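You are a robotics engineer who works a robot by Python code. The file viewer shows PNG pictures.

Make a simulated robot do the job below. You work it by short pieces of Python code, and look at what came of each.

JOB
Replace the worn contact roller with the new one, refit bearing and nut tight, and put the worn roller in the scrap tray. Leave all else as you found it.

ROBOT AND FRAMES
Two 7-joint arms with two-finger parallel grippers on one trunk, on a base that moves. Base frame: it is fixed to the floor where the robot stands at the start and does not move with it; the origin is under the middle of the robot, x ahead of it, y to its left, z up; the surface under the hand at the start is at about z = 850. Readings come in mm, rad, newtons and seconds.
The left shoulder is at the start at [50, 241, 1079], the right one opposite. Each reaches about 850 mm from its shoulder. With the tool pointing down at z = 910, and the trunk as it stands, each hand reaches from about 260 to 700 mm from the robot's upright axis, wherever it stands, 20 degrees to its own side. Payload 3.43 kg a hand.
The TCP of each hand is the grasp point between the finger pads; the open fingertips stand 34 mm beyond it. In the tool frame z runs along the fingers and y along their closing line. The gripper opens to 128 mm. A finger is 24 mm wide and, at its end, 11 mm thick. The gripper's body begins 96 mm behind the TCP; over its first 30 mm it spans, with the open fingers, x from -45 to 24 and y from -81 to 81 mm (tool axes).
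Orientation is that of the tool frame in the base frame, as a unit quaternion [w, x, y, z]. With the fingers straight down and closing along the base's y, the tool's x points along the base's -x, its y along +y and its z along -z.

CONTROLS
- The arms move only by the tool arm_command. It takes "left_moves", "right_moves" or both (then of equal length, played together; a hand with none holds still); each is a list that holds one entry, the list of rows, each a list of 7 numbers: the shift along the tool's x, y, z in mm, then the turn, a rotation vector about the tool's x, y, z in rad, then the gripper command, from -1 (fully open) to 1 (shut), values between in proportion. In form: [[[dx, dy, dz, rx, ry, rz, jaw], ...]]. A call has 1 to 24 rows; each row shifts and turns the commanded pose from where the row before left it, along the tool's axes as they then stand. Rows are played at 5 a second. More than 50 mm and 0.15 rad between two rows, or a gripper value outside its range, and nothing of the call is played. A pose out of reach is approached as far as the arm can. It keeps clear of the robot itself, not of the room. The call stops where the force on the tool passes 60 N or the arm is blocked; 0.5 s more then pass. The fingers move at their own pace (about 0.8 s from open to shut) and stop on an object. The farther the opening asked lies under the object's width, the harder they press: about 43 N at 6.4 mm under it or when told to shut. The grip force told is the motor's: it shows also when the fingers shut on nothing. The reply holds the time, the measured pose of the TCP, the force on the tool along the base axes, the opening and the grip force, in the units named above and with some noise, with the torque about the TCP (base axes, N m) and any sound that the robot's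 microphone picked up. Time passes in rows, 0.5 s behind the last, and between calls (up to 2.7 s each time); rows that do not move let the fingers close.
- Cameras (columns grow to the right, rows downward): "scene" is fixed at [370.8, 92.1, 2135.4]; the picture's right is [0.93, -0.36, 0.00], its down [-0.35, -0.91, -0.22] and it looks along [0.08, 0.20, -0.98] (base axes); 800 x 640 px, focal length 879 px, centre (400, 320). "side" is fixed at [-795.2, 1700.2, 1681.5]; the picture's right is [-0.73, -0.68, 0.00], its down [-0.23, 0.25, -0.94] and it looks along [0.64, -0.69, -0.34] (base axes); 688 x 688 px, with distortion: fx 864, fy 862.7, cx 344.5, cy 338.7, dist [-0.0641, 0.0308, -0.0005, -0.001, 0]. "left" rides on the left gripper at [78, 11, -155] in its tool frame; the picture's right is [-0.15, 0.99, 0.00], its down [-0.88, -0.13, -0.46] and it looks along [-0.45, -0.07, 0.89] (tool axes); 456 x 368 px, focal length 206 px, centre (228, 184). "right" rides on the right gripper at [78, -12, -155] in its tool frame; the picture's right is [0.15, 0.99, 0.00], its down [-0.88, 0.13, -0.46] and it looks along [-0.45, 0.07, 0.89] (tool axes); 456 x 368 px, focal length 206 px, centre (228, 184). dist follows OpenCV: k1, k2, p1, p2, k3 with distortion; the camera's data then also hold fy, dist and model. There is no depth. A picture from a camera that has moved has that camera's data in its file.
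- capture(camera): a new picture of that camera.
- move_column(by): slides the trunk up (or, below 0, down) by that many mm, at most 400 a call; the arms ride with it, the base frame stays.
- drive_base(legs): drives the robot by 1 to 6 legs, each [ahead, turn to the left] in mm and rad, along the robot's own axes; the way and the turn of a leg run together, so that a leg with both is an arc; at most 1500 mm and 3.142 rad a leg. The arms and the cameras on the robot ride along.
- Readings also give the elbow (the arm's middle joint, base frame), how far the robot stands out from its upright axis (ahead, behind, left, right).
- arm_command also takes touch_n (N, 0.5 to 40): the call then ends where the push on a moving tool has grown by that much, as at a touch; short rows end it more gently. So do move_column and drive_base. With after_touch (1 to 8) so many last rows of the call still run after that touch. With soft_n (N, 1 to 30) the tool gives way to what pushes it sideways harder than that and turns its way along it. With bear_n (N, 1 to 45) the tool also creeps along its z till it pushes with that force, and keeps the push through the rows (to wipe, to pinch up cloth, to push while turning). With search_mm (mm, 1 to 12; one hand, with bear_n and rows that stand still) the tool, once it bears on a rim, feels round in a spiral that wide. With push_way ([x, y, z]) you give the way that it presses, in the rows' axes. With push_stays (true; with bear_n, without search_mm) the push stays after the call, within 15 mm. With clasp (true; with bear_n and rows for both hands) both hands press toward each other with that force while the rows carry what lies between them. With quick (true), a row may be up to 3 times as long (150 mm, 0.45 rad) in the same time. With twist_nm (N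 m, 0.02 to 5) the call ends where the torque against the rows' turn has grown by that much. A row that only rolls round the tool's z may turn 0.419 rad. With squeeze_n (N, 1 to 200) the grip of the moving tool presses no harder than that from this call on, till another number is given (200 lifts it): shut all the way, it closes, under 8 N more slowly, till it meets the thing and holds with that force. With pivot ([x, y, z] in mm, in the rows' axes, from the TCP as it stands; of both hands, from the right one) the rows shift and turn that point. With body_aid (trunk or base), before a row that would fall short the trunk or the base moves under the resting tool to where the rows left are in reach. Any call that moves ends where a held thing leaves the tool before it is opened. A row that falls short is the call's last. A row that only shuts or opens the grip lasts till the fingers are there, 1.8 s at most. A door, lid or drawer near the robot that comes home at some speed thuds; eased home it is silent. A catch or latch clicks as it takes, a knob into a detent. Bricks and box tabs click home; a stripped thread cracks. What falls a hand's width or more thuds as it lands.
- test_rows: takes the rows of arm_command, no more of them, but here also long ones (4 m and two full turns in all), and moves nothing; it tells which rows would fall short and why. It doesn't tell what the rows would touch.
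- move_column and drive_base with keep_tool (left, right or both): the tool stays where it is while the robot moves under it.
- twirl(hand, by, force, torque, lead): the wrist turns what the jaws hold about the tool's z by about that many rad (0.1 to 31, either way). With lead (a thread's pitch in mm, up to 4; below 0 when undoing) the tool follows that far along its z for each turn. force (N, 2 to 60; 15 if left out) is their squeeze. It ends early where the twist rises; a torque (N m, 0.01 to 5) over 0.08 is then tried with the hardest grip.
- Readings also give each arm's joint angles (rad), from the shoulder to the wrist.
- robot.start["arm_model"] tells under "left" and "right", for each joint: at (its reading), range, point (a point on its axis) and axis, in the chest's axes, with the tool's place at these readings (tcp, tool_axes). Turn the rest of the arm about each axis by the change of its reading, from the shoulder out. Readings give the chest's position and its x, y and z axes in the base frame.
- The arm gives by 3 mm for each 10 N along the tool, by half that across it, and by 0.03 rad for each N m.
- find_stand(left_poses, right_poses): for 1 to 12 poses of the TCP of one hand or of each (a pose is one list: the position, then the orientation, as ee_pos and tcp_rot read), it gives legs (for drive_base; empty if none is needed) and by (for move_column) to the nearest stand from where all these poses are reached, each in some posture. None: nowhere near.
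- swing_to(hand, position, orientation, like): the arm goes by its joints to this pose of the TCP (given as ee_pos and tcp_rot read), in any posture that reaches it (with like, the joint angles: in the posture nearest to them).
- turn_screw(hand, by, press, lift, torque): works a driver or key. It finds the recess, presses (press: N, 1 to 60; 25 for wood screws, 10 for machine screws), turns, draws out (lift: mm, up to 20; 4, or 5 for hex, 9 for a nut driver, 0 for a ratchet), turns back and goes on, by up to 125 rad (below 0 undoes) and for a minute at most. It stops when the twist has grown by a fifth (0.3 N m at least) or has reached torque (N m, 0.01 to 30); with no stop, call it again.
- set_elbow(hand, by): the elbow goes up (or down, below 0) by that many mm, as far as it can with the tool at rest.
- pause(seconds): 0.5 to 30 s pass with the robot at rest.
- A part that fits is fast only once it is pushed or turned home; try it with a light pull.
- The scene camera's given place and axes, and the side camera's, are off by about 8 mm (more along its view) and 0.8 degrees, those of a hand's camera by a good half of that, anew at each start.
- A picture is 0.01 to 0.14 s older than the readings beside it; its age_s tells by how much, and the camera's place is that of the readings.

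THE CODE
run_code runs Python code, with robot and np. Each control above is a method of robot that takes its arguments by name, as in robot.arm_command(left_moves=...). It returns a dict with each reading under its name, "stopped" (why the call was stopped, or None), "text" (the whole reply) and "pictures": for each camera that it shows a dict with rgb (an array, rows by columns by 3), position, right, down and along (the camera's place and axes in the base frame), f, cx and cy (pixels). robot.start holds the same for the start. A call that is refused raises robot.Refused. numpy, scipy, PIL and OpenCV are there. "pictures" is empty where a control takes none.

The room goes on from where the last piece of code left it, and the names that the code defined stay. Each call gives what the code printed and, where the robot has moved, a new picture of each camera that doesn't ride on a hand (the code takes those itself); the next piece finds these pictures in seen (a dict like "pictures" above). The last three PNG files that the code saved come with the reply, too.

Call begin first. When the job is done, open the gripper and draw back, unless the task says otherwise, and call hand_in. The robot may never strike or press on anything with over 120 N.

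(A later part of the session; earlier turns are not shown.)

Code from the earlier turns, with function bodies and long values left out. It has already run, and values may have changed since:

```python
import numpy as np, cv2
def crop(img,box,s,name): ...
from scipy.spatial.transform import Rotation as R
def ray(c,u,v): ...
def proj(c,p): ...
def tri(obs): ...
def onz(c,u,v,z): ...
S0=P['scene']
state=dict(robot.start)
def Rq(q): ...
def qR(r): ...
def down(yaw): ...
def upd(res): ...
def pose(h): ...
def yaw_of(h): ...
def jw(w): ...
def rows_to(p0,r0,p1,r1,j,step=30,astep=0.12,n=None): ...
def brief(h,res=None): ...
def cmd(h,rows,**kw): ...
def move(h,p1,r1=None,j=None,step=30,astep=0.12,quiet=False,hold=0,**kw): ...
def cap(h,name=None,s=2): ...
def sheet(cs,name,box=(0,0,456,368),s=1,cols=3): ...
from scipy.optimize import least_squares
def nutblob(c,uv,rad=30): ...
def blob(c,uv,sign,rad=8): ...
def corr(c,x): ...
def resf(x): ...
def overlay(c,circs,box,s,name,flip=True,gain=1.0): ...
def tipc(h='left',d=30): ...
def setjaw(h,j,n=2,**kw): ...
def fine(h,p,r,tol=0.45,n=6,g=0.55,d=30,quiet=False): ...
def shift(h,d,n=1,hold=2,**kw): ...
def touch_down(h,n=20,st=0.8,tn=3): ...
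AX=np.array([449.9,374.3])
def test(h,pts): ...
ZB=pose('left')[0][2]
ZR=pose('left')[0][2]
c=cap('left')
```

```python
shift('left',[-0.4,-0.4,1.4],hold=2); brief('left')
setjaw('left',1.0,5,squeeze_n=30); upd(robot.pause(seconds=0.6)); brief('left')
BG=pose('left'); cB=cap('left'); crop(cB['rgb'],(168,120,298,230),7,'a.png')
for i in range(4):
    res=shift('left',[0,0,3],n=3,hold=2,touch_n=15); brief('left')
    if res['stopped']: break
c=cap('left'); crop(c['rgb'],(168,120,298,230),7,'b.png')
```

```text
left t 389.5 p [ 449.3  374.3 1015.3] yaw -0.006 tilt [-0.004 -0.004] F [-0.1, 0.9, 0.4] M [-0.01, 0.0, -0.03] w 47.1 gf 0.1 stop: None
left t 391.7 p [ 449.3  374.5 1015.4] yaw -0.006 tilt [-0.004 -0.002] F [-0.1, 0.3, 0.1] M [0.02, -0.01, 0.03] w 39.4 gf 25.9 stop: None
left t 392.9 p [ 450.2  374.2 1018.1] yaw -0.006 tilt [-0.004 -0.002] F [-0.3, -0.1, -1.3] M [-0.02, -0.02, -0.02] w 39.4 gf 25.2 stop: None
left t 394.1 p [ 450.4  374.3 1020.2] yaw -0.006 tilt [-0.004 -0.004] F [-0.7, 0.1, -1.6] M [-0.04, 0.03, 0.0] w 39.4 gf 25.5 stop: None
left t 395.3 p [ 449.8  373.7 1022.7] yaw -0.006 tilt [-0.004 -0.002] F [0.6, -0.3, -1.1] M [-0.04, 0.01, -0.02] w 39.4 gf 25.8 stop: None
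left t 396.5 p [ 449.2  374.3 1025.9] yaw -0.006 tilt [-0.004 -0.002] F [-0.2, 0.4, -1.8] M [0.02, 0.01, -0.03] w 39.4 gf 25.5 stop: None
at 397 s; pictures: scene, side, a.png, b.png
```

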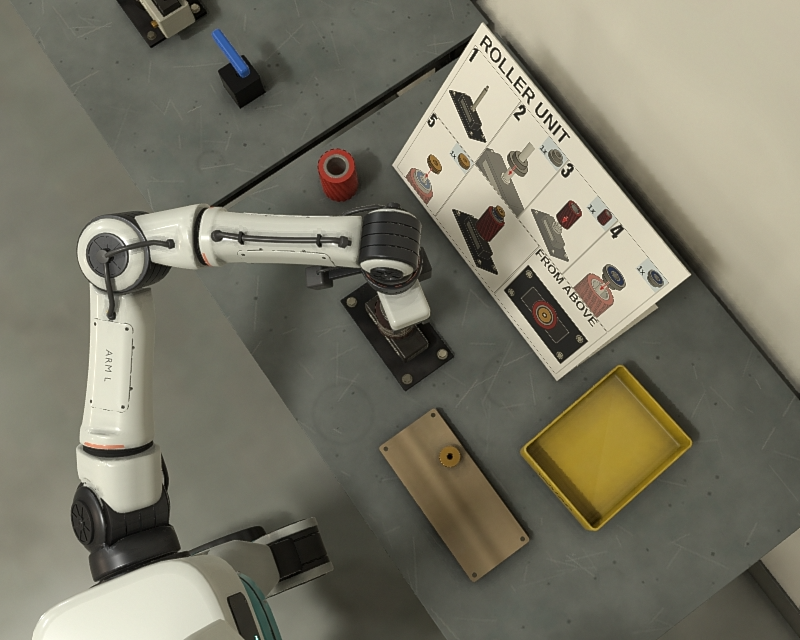

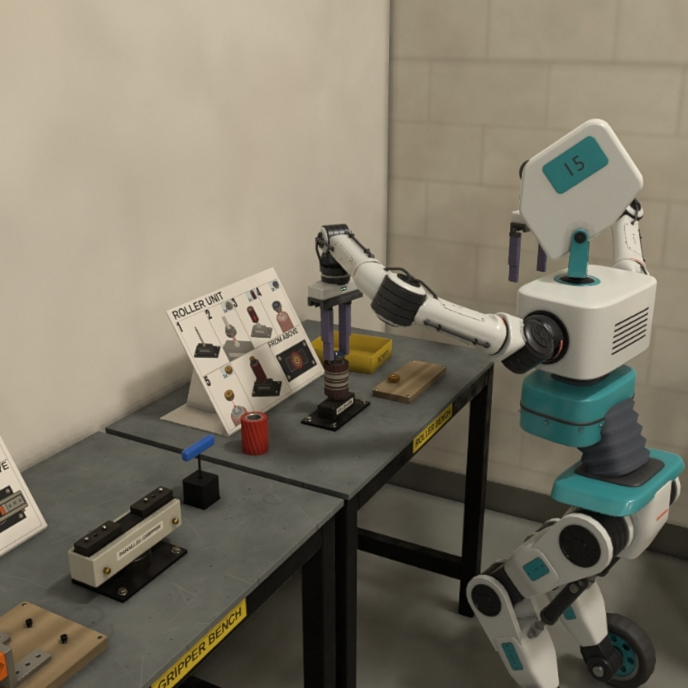

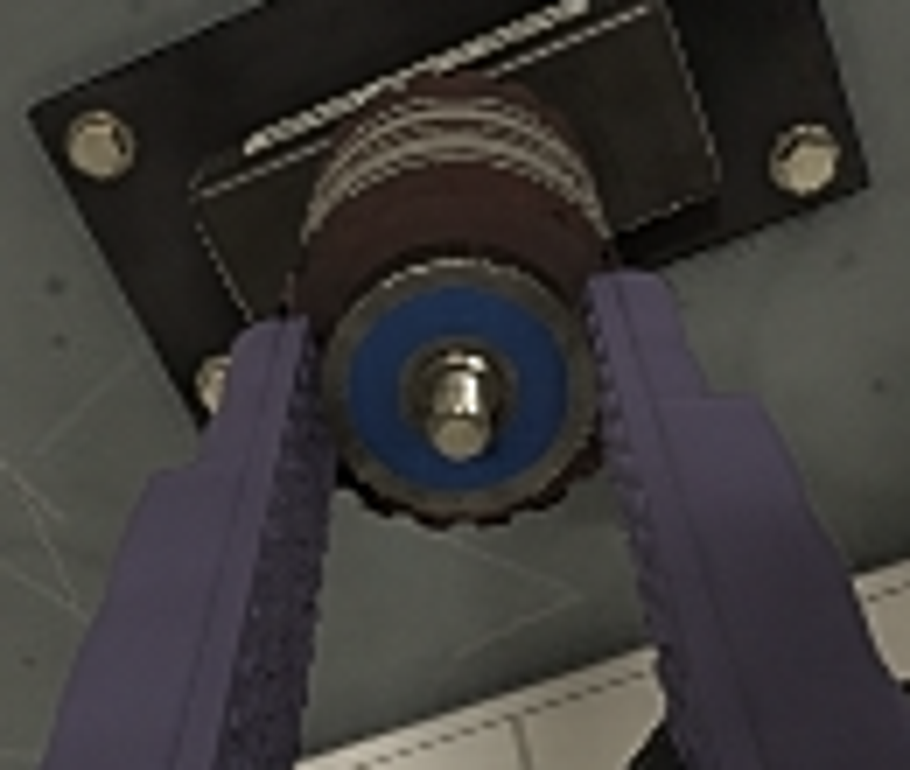

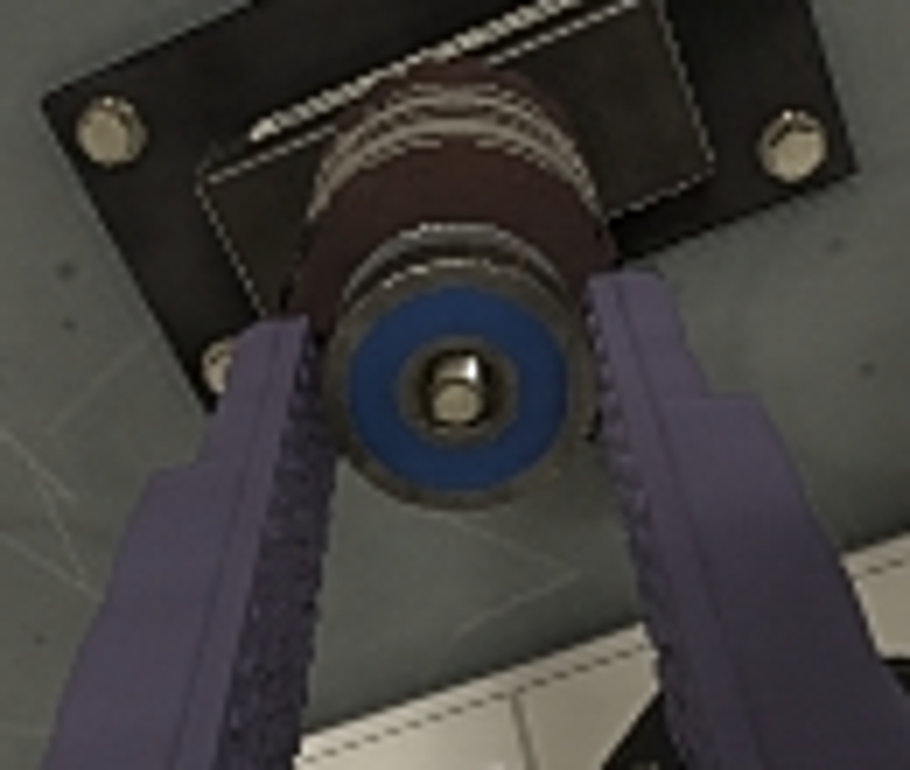

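```python
res=shift('left',[0,0,30],n=10,hold=1,touch_n=10); brief('left')
res=shift('left',[0,0,25],n=2,hold=1); brief('left')
c=cap('left'); crop(c['rgb'],(168,100,298,230),7,'a.png')
move('left',[420,240,1080],down(0),quiet=True)
move('left',[398,192,1020],down(0),quiet=True)
move('left',[398,192,935],down(0),quiet=True,step=20,hold=1)
fine('left',[398,192,933],down(0),n=3)
res=touch_down('left',n=24,st=1.0)
c=cap('left'); crop(c['rgb'],(148,100,318,250),6,'b.png')
```

```text
left t 398.9 p [ 449.   373.8 1057.6] yaw -0.006 tilt [-0.004 -0.002] F [-0.1, 0.6, -1.2] M [0.0, -0.04, 0.01] w 39.4 gf 25.4 stop: None
left t 399.8 p [ 448.6  375.7 1082.1] yaw -0.006 tilt [-0.004 -0.002] F [-0.4, 1.3, -0.6] M [-0.02, 0.02, -0.01] w 39.4 gf 25.4 stop: None
left t 405.2 p [397.3 191.6 934.5] yaw -0.004 tilt [ 0.004 -0.   ] F [-0.2, 1.0, -1.3] M [0.01, -0.04, 0.0] w 39.4 gf 25.0 stop: None
left t 410.3 p [396.8 192.2 914.4] yaw -0.004 tilt [ 0.004 -0.   ] F [0.1, 1.0, -0.6] M [-0.01, 0.03, 0.0] w 39.4 gf 25.4 stop: stopped in row 23 (left hand): the force on the tool changed by as much as was asked; the commanded pose now lies on the row's line, as far along as the tool got
at 410 s; pictures: scene, side, a.png, b.png
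```

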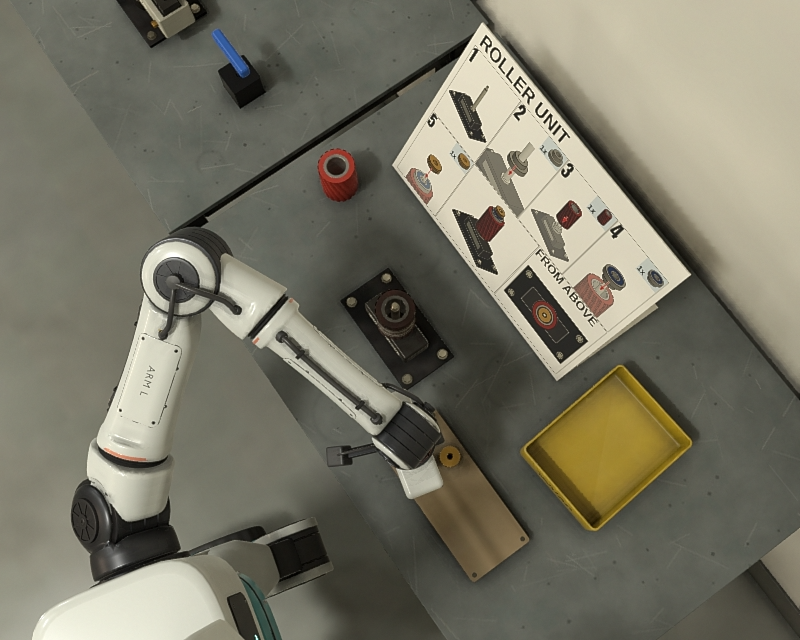

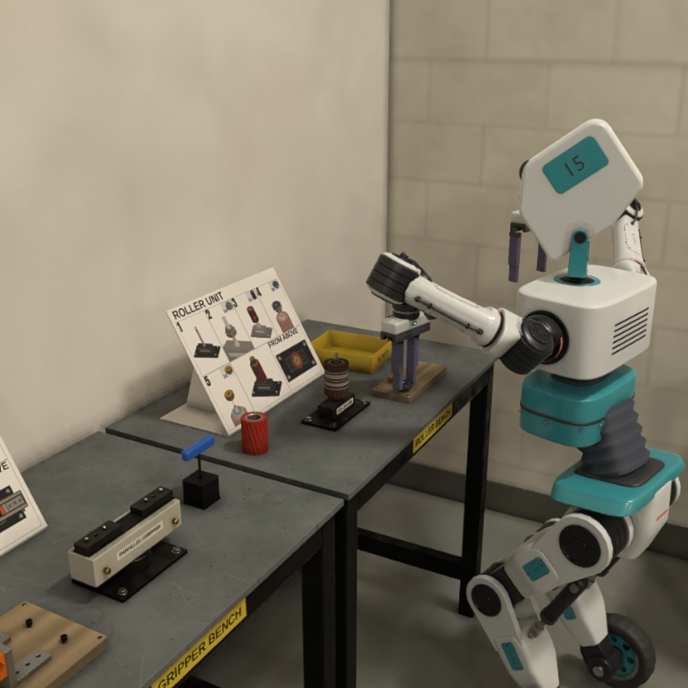

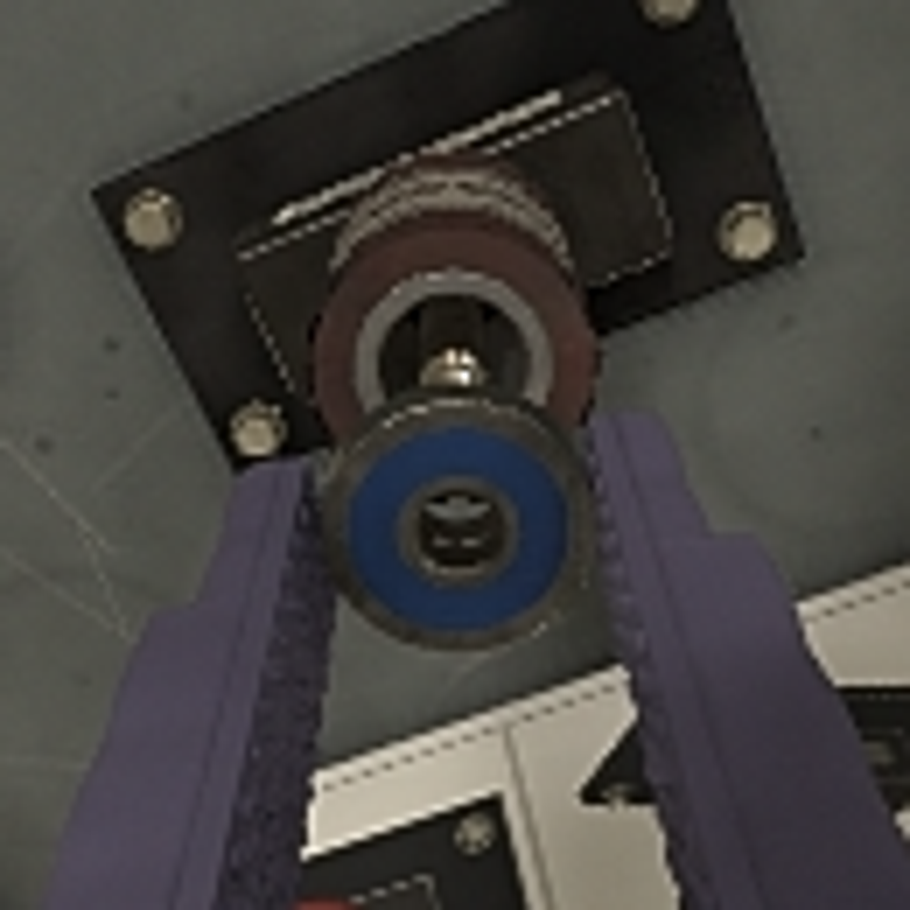

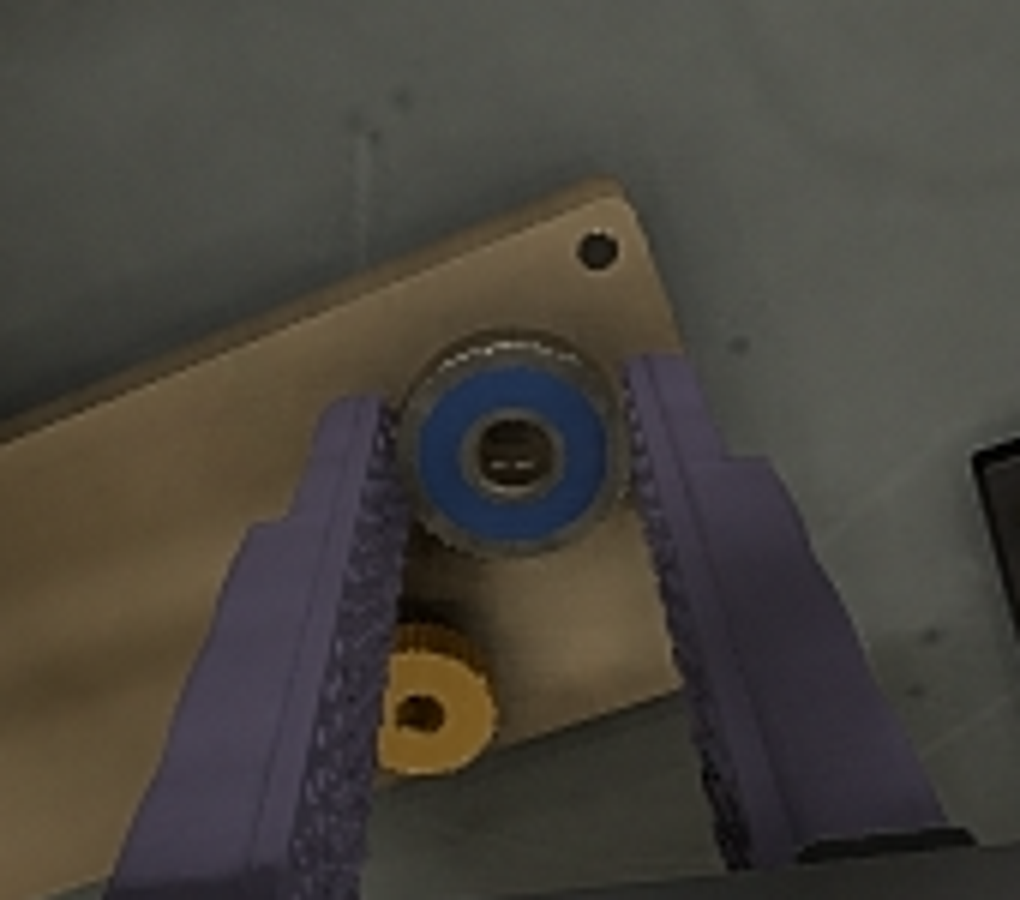

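```python
BRG_SET=pose('left')[0].copy()
shift('left',[0,0,-0.3],hold=1)
setjaw('left',jw(56),3); brief('left')
cB2=cap('left'); crop(cB2['rgb'],(148,100,318,250),6,'b.png')
shift('left',[0,0,40],n=4); brief('left')
move('left',[400,230,1070],down(0),quiet=True)
c=cap('left'); 
move('left',[450,260,1080],down(-0.0),j=-1,hold=2)
def tl(yaw,t): return R.from_euler('z',yaw)*R.from_euler('y',-t)*down(0)
for t in [0.6,0.75,0.9]:
  for yw in [-0.5,-0.8]:
    print(t,yw,end=' ')
    test('left',[([450,374,1080],tl(0,t)),([450,374,965],tl(0,t)),([450,374,1100],tl(0,t)),([520,250,1100],tl(yw/2,t)),([640,105,1010],tl(yw,t)),([640,105,915],tl(yw,t))])
```

```text
left t 411.9 p [398.2 191.  913.9] yaw -0.004 tilt [ 0.002 -0.   ] F [-0.4, 0.3, -0.7] M [-0.01, -0.03, -0.02] w 56.1 gf 0.0 stop: None
left t 413.2 p [397.8 193.  954.5] yaw -0.004 tilt [ 0.004 -0.   ] F [0.5, -0.1, 0.1] M [-0.05, -0.04, 0.01] w 56.1 gf 0.1 stop: None
left t 415.8 p [ 451.5  260.6 1077.9] yaw 0.002 tilt [-0.006  0.006] F [-0.1, 1.9, -0.3] M [0.04, 0.0, -0.01] w 128.1 gf 0.1 stop: None
   > left joints allow a turn about the tool's z of: [3.84, -2.443]
0.6 -0.5 [640, 105, 915] left hand would fall short: row 5, 6 (row 5: joint 1, 2 at its end (1 is at the shoulder); short by 22.0 mm and 0.017 rad; another posture of the arm reaches the last pose; with body_aid the robot looks for a place from which the rows are in reach)
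0.6 -0.8 [640, 105, 915] left hand would fall short: row 5, 6 (row 5: joint 1, 2 at its end (1 is at the shoulder); short by 16.0 mm and 0.035 rad; another posture of the arm reaches the last pose; with body_aid the robot looks for a place from which the rows are in reach)
0.75 -0.5 [640, 105, 915] left hand would fall short: row 6 (row 6: joint 1, 2 at its end (1 is at the shoulder); short by 18.0 mm and 0.0 rad; another posture of the arm reaches the last pose; with body_aid the robot looks for a place from which the rows are in reach)
0.75 -0.8 [640, 105, 915] every row is in reach
0.9 -0.5 [640, 105, 915] every row is in reach
0.9 -0.8 [640, 105, 915] every row is in reach
at 416 s; pictures: scene, side, b.png
```

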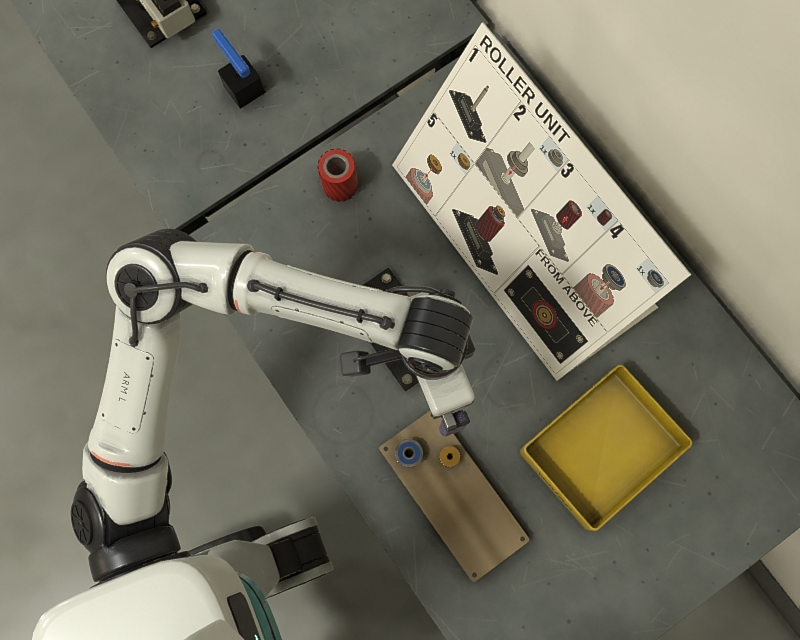

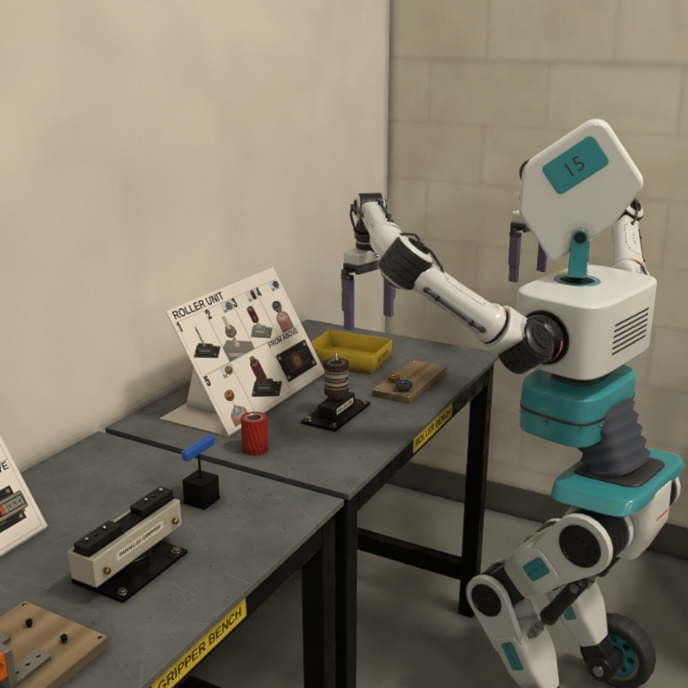

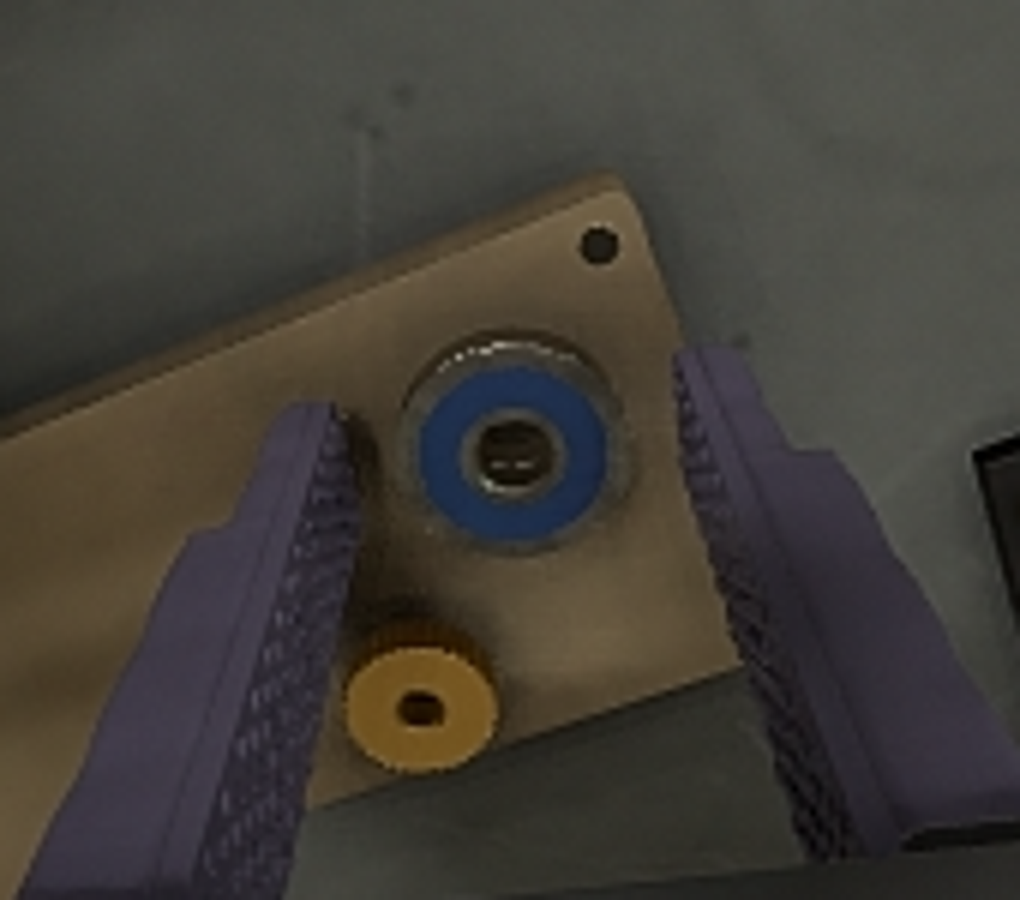

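```python
known={(345/4+300,592/4+130):[463.5,453.1,862],(206/4+300,688/4+130):[399.9,436.8,862],(569/4+300,896/4+130):[498.8,312.2,862],(428/4+300,996/4+130):[435.8,296.8,862],(394.7,304.7):[449.9,374.3,1003],(450,455.5):[450,167.6,884],(409.5,452.5):[397.5,191.6,888]}
f=lambda x: np.concatenate([proj(corr(S0,x),p)-uv for uv,p in known.items()]+[x[:3]/8*0.5])
s=least_squares(f,np.zeros(6)); SC=s.x; print(SC.round(3),f(SC).round(1))
Sc=corr(S0,SC)
tr=[onz(Sc,*p,897) for p in [(620,365),(692,443),(592,531),(521,452)]]; print('tray',tr,np.mean(tr,0))
print('poster',[onz(Sc,*p,852) for p in [(392,165),(557,380)]],'newroller',onz(Sc,337,165,932))
T=0.85
move('left',[440,374.3,1075],tl(0,T),j=jw(90))
move('left',[450,374.3,1000],tl(0,T),step=15,hold=1)
move('left',[450,374.3,962],tl(0,T),step=5,touch_n=5,hold=1)
fine('left',[450,374.3,962],tl(0,T),n=3,d=0); print(state['left_elbow'])
c=cap('left'); crop(c['rgb'],(100,40,360,280),4,'a.png')
```

```text
[-2.1380e+00 -3.3500e-01 -1.5462e+01  1.4000e-02 -1.7000e-02  9.0000e-03] [ 0.1 -0.2 -0.3  0.4  0.4 -0.3  0.3 -0.4  0.  -0.2 -0.3 -0.  -0.2  0.7
 -0.1 -0.  -1. ]
tray [array([726.2, 196.2, 897. ]), array([773.1,  57.2, 897. ]), array([592.5,  -1.2, 897. ]), array([544.5, 134.3, 897. ])] [659.075  96.625 897.   ]
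poster [array([540.2, 625.8, 852. ]), array([642.8, 213.9, 852. ])] newroller [453.6 623.5 932. ]
left t 417.8 p [ 440.   372.7 1074.9] yaw -0.005 tilt [ 0.758 -0.008] F [0.5, -0.4, 0.4] M [0.0, -0.01, 0.03] w 90.1 gf 0.1 stop: None
   > left joints allow a turn about the tool's z of: [3.665, -2.269]
left t 419.5 p [450.2 375.2 998.3] yaw -0.002 tilt [0.751 0.004] F [-0.5, 0.0, -1.2] M [-0.01, -0.02, -0.01] w 90.1 gf 0.0 stop: None
   > left joints allow a turn about the tool's z of: [3.665, -2.269]
left t 421.7 p [450.1 373.8 962.8] yaw -0.001 tilt [0.751 0.002] F [-0.4, 0.4, -0.4] M [0.03, -0.01, 0.03] w 90.1 gf 0.1 stop: None
   > left joints allow a turn about the tool's z of: [3.665, -2.269]
left t 423.1 p [450.3 375.4 962.4] yaw 0.004 tilt [ 0.749 -0.001] F [0.2, 0.1, -1.3] M [0.03, -0.03, 0.0] w 90.1 gf 0.0 stop: None
[45.5, 549.6, 1041.2]
at 423 s; pictures: scene, side, a.png
```

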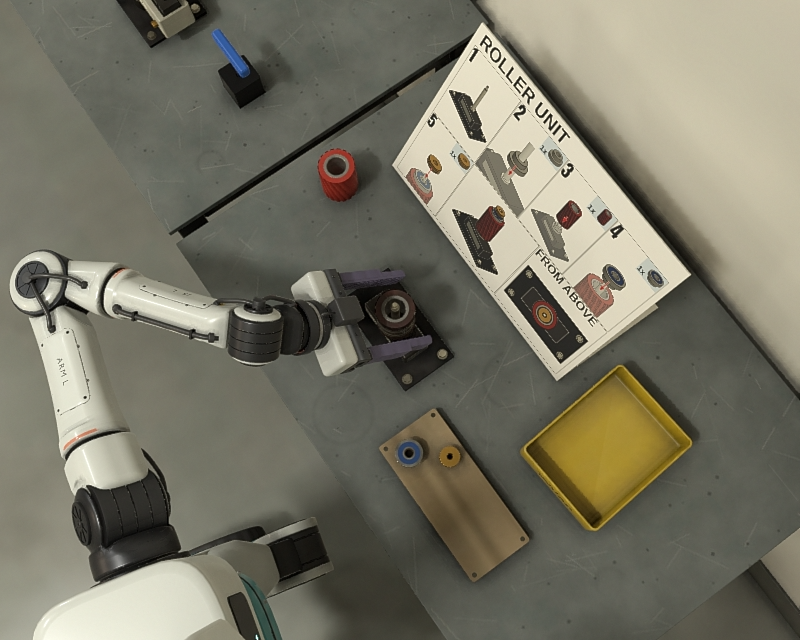

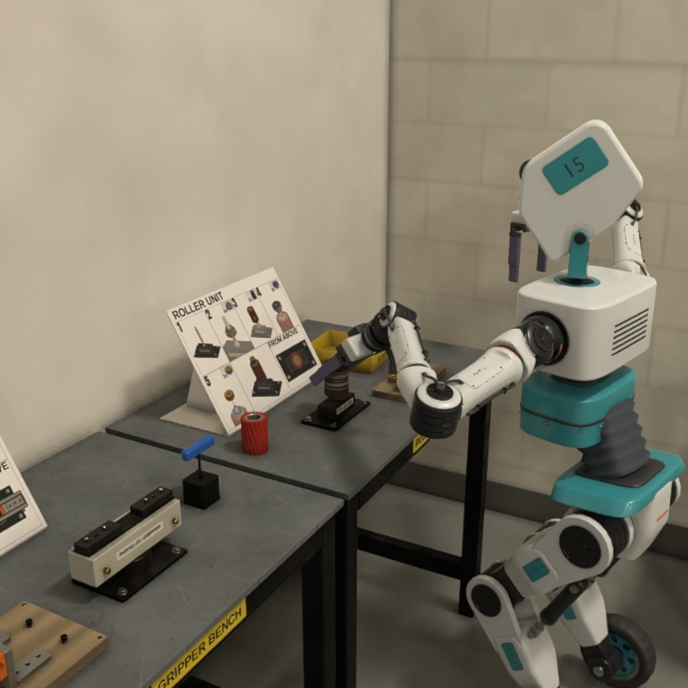

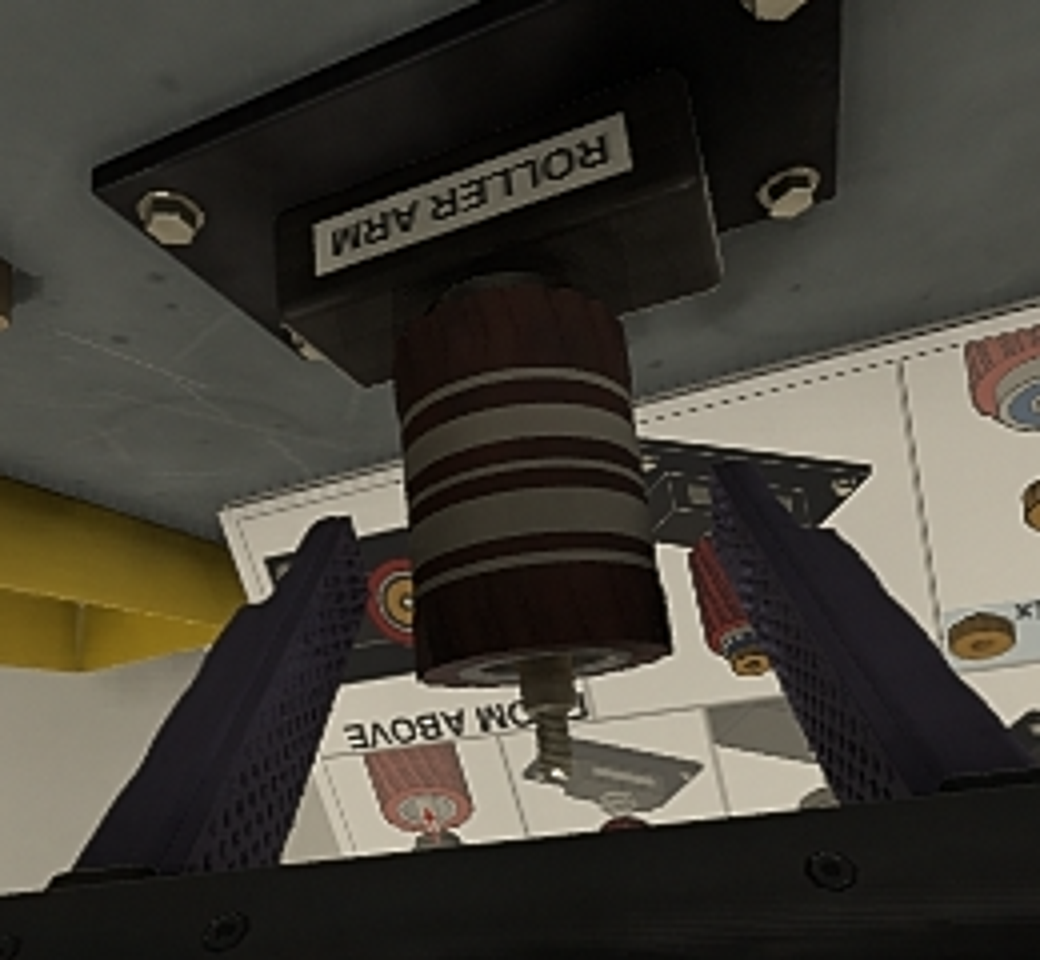

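```python
cW=c
setjaw('left',1.0,5,squeeze_n=35); upd(robot.pause(seconds=0.6)); brief('left')
res=shift('left',[0,0,12],n=8,hold=2,touch_n=15); brief('left')
c=cap('left'); crop(c['rgb'],(100,40,360,280),4,'a.png')
```

```text
left t 426.1 p [450.2 374.3 964.1] yaw 0.006 tilt [0.749 0.002] F [1.0, 0.5, 0.1] M [-0.01, 0.02, 0.05] w 55.6 gf 34.7 stop: None
left t 428.3 p [450.1 373.8 975.2] yaw 0.004 tilt [ 0.749 -0.001] F [-0.5, 0.3, -3.1] M [0.02, 0.02, -0.01] w 55.6 gf 34.5 stop: None
at 428 s; pictures: scene, side, a.png
```

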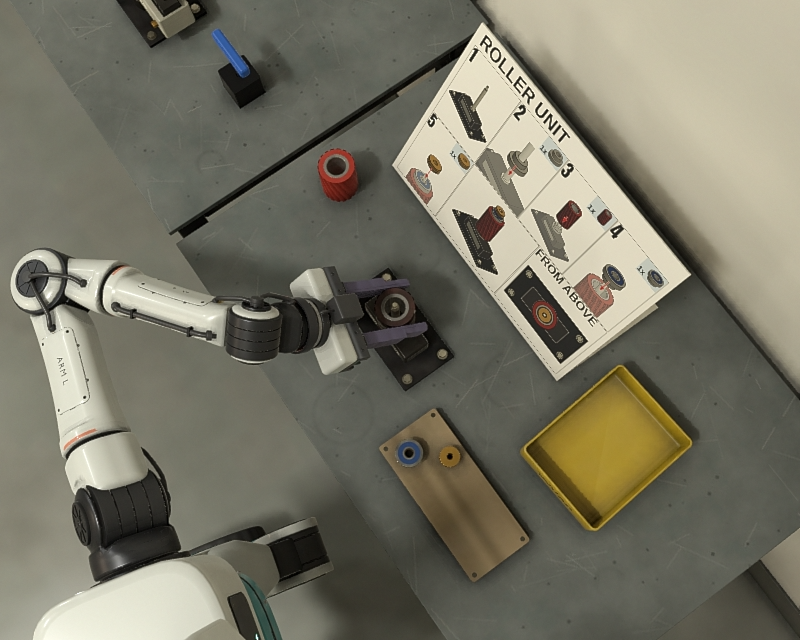

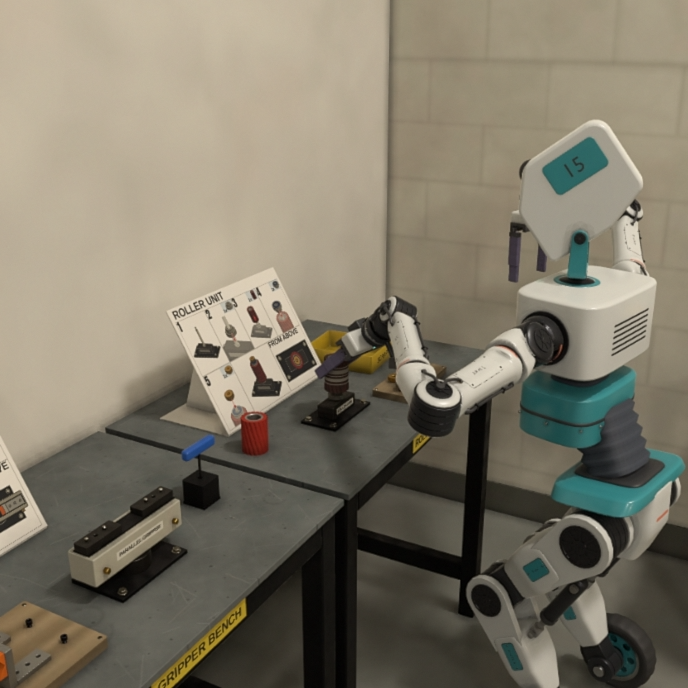

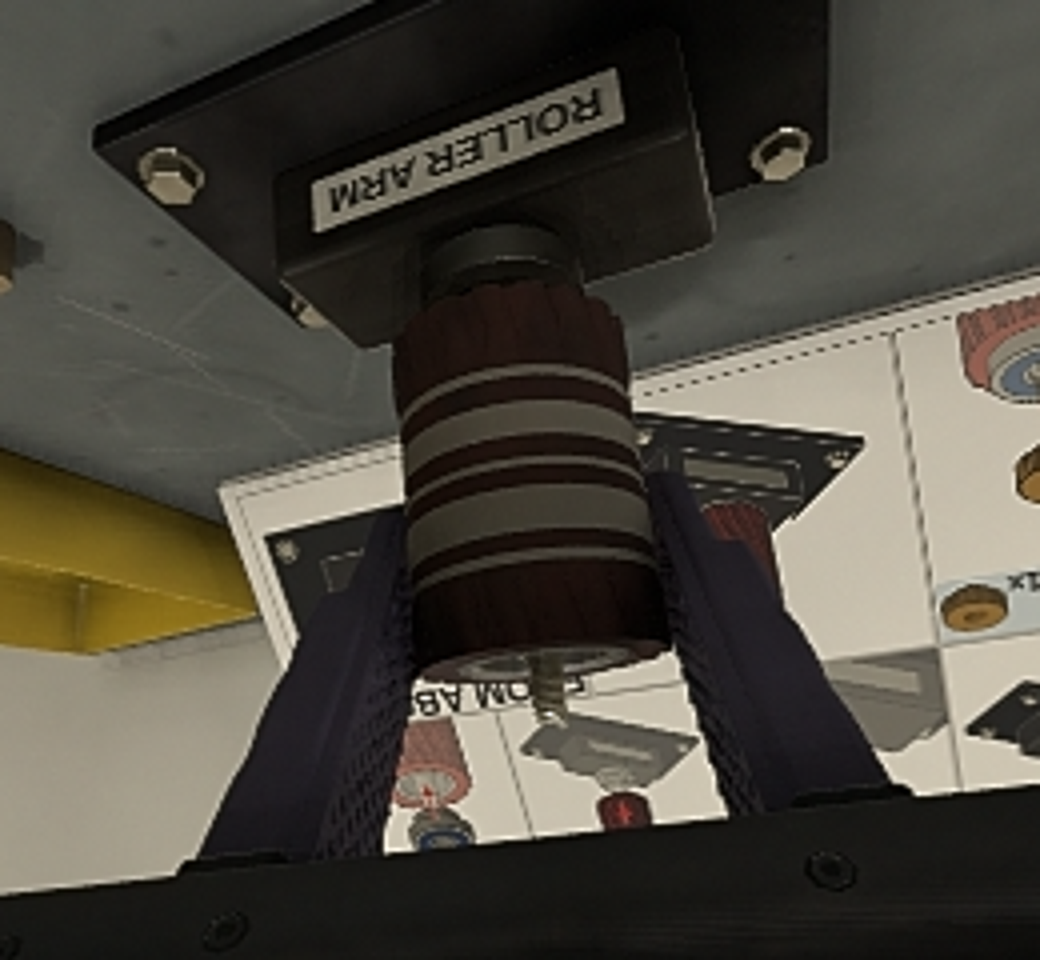

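```python
res=shift('left',[0,0,115],n=23,hold=1,touch_n=8); brief('left')
c=cap('left'); crop(c['rgb'],(100,0,360,240),4,'a.png')
if not res['stopped']:
    move('left',[520,250,1100],tl(-0.4,T),step=20,astep=0.08); print(state['left_elbow'])
    test('left',[([648,100,1020],tl(-0.8,T)),([648,100,912],tl(-0.8,T))])
```

```text
left t 433.3 p [ 450.3  374.2 1088.6] yaw 0.004 tilt [ 0.748 -0.001] F [0.3, -0.5, -2.3] M [0.0, 0.01, -0.01] w 55.6 gf 34.4 stop: None
left t 435.3 p [ 519.2  246.8 1100.2] yaw -0.402 tilt [ 0.695 -0.292] F [0.4, -0.2, -1.8] M [-0.03, 0.02, 0.03] w 55.6 gf 34.5 stop: None
   > left joints allow a turn about the tool's z of: [3.491, -2.443]
[138.9, 516.4, 1194.2]
[648, 100, 912] every row is in reach
at 435 s; pictures: scene, side, a.png
```

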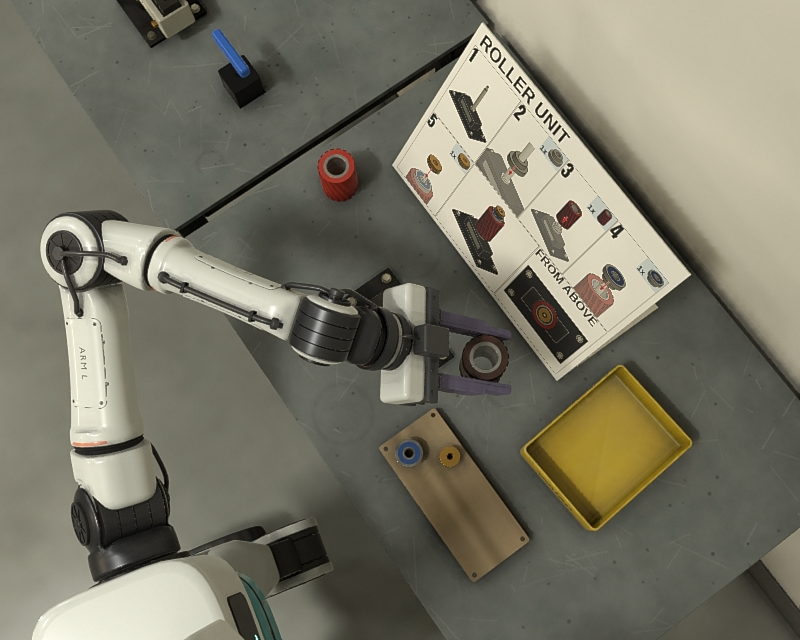

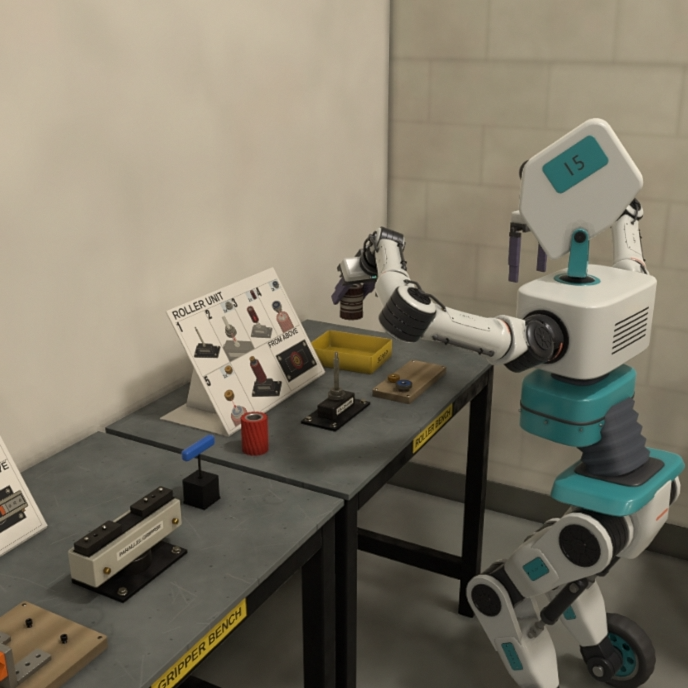

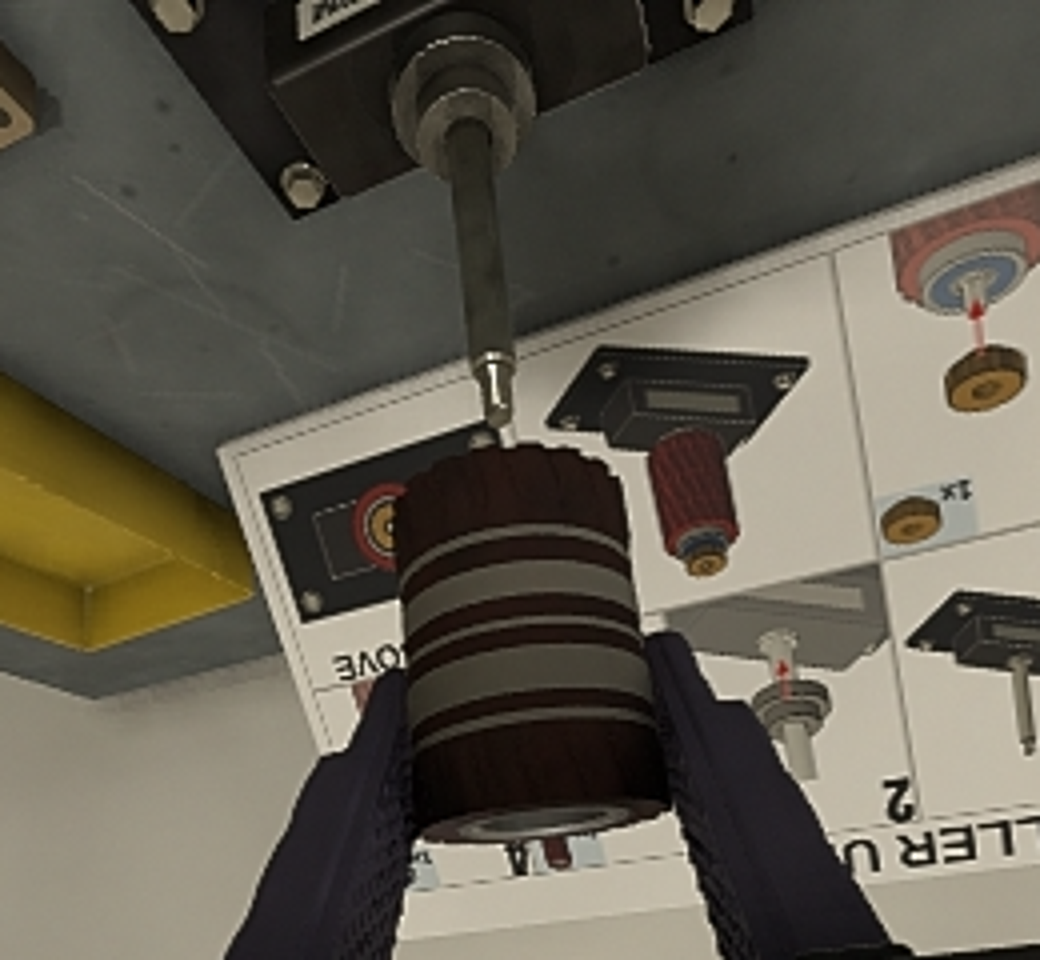

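```python
move('left',[600,140,1070],tl(-0.8,T),step=20,astep=0.08); print(state['left_elbow'])
move('left',[648,100,990],tl(-0.8,T),step=15,hold=1); print(state['left_elbow'],state['left_joint angles'])
c=cap('left'); crop(c['rgb'],(0,0,456,300),3,'a.png')
```

```text
left t 437.3 p [ 598.7  141.2 1070.4] yaw -0.801 tilt [ 0.52  -0.539] F [-0.3, 0.0, -1.6] M [0.01, -0.02, 0.02] w 55.6 gf 34.7 stop: None
   > left joints allow a turn about the tool's z of: [2.967, -3.491]
[241.5, 453.2, 1205.7]
left t 439.1 p [648.5 100.5 989.3] yaw -0.807 tilt [ 0.522 -0.544] F [-0.1, 0.1, -1.9] M [0.01, 0.0, 0.01] w 55.6 gf 34.1 stop: None
   > left joints allow a turn about the tool's z of: [2.793, -3.142]
[289.9, 409.8, 1179.9] [-1.129, 2.505, 1.101, 1.47, 2.054, -0.574, -0.148]
at 439 s; pictures: scene, side, a.png
```

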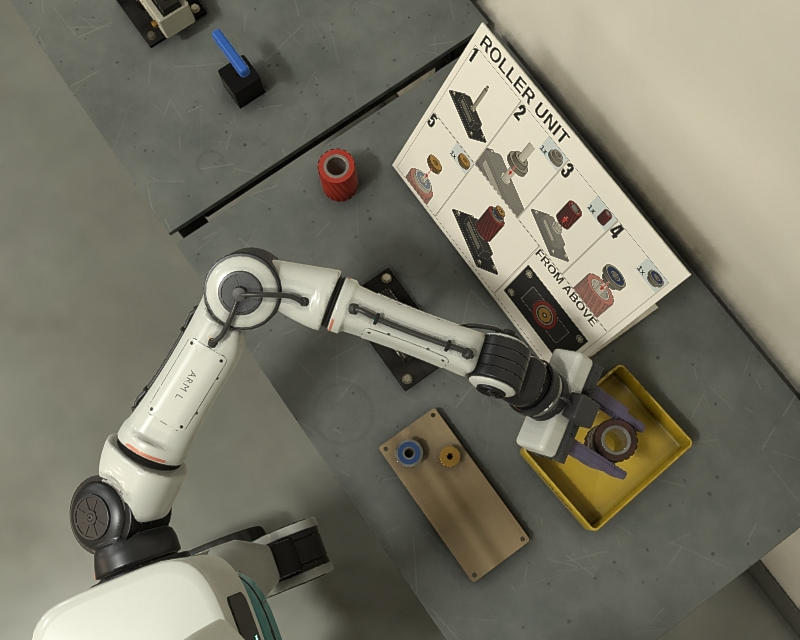

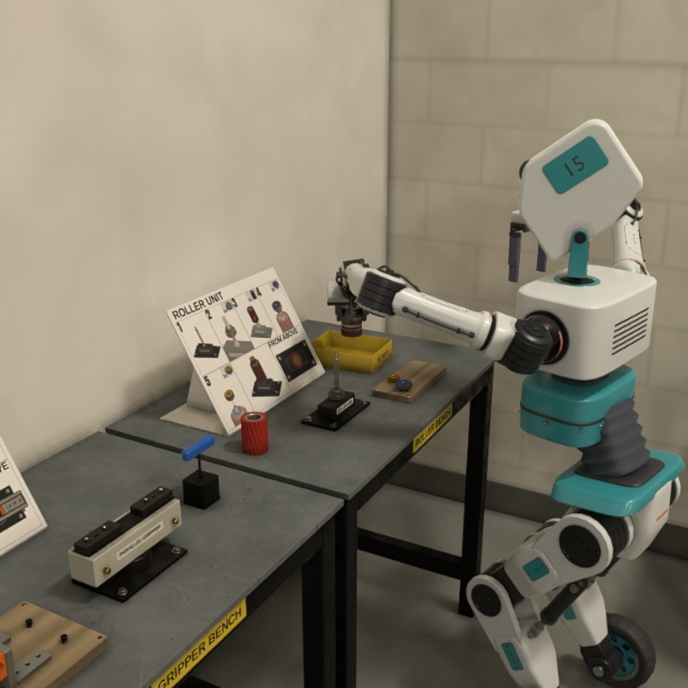

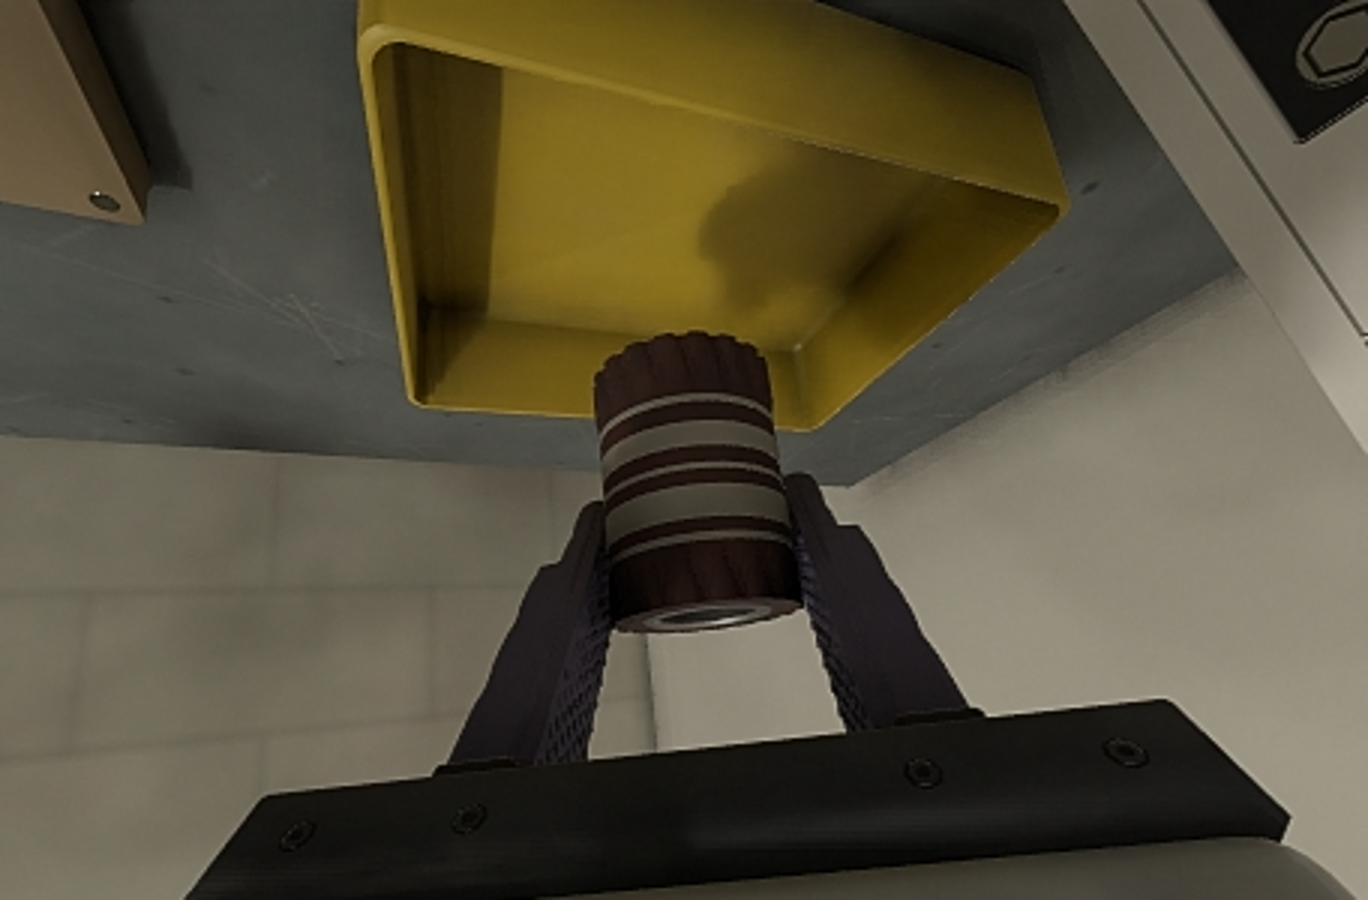

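```python
res=move('left',[648,100,935],tl(-0.8,T),step=5,touch_n=4); print(state['left_elbow'])
if not res['stopped']: res=touch_down('left',n=24,st=1.2)
print(res['text'])
c=cap('left'); crop(c['rgb'],(0,0,456,300),3,'a.png')
```

```text
left t 441.8 p [648.  100.4 935.3] yaw -0.792 tilt [ 0.524 -0.534] F [-0.2, 0.0, -1.6] M [0.0, -0.02, -0.01] w 55.6 gf 34.5 stop: None
   > left joints allow a turn about the tool's z of: [2.793, -3.142]
[296.3, 406.5, 1172.5]
left t 446.4 p [648.  100.5 914.5] yaw -0.792 tilt [ 0.524 -0.534] F [0.0, 0.9, -2.0] M [-0.02, -0.03, 0.03] w 55.6 gf 34.3 stop: stopped in row 20 (left hand): the force on the tool changed by as much as was asked; the commanded pose now lies on the row's line, as far along as the tool got
clock: 446.4
left_ee_pos: [648.0, 100.5, 914.5]
left_tcp_rot: [0.378, 0.352, 0.841, -0.159]
left_ft_force: [0.0, 0.9, -2.0]
left_moment: [-0.02, -0.03, 0.03]
left_gripper_width: 55.6
left_finger_force: 34.3
left_joint angles: [-1.164, 2.555, 0.913, 1.496, 2.122, -0.36, -0.195]
left_elbow: [300.9, 397.0, 1172.7]
right_ee_pos: [328.8, -230.6, 1112.6]
right_tcp_rot: [0.0, 0.0, 1.0, 0.0]
right_ft_force: [-0.3, 0.4, -0.3]
right_moment: [-0.03, 0.0, -0.02]
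right_gripper_width: 128.1
right_finger_force: 0.2
right_joint angles: [2.386, 0.901, -1.628, 1.895, -0.876, 1.936, -2.028]
right_elbow: [193.0, -470.7, 1226.9]
left joints allow a turn about the tool's z of: [2.793, -3.142]
trunk travel left (down, up): [-250.0, 152.0]
robot x, y, heading: [-0.3, -0.8, 0.001]
stands out: [699.0, 280.0, 474.0, 534.0]
chest position: [0.2, -0.1, 1077.3]
chest axes: [[1.0, 0.0, -0.0002], [0.0, 1.0, 0.0], [0.0002, 0.0, 1.0]]
stopped in row 20 (left hand): the force on the tool changed by as much as was asked; the commanded pose now lies on the row's line, as far along as the tool got
at 446 s; pictures: scene, side, a.png
```

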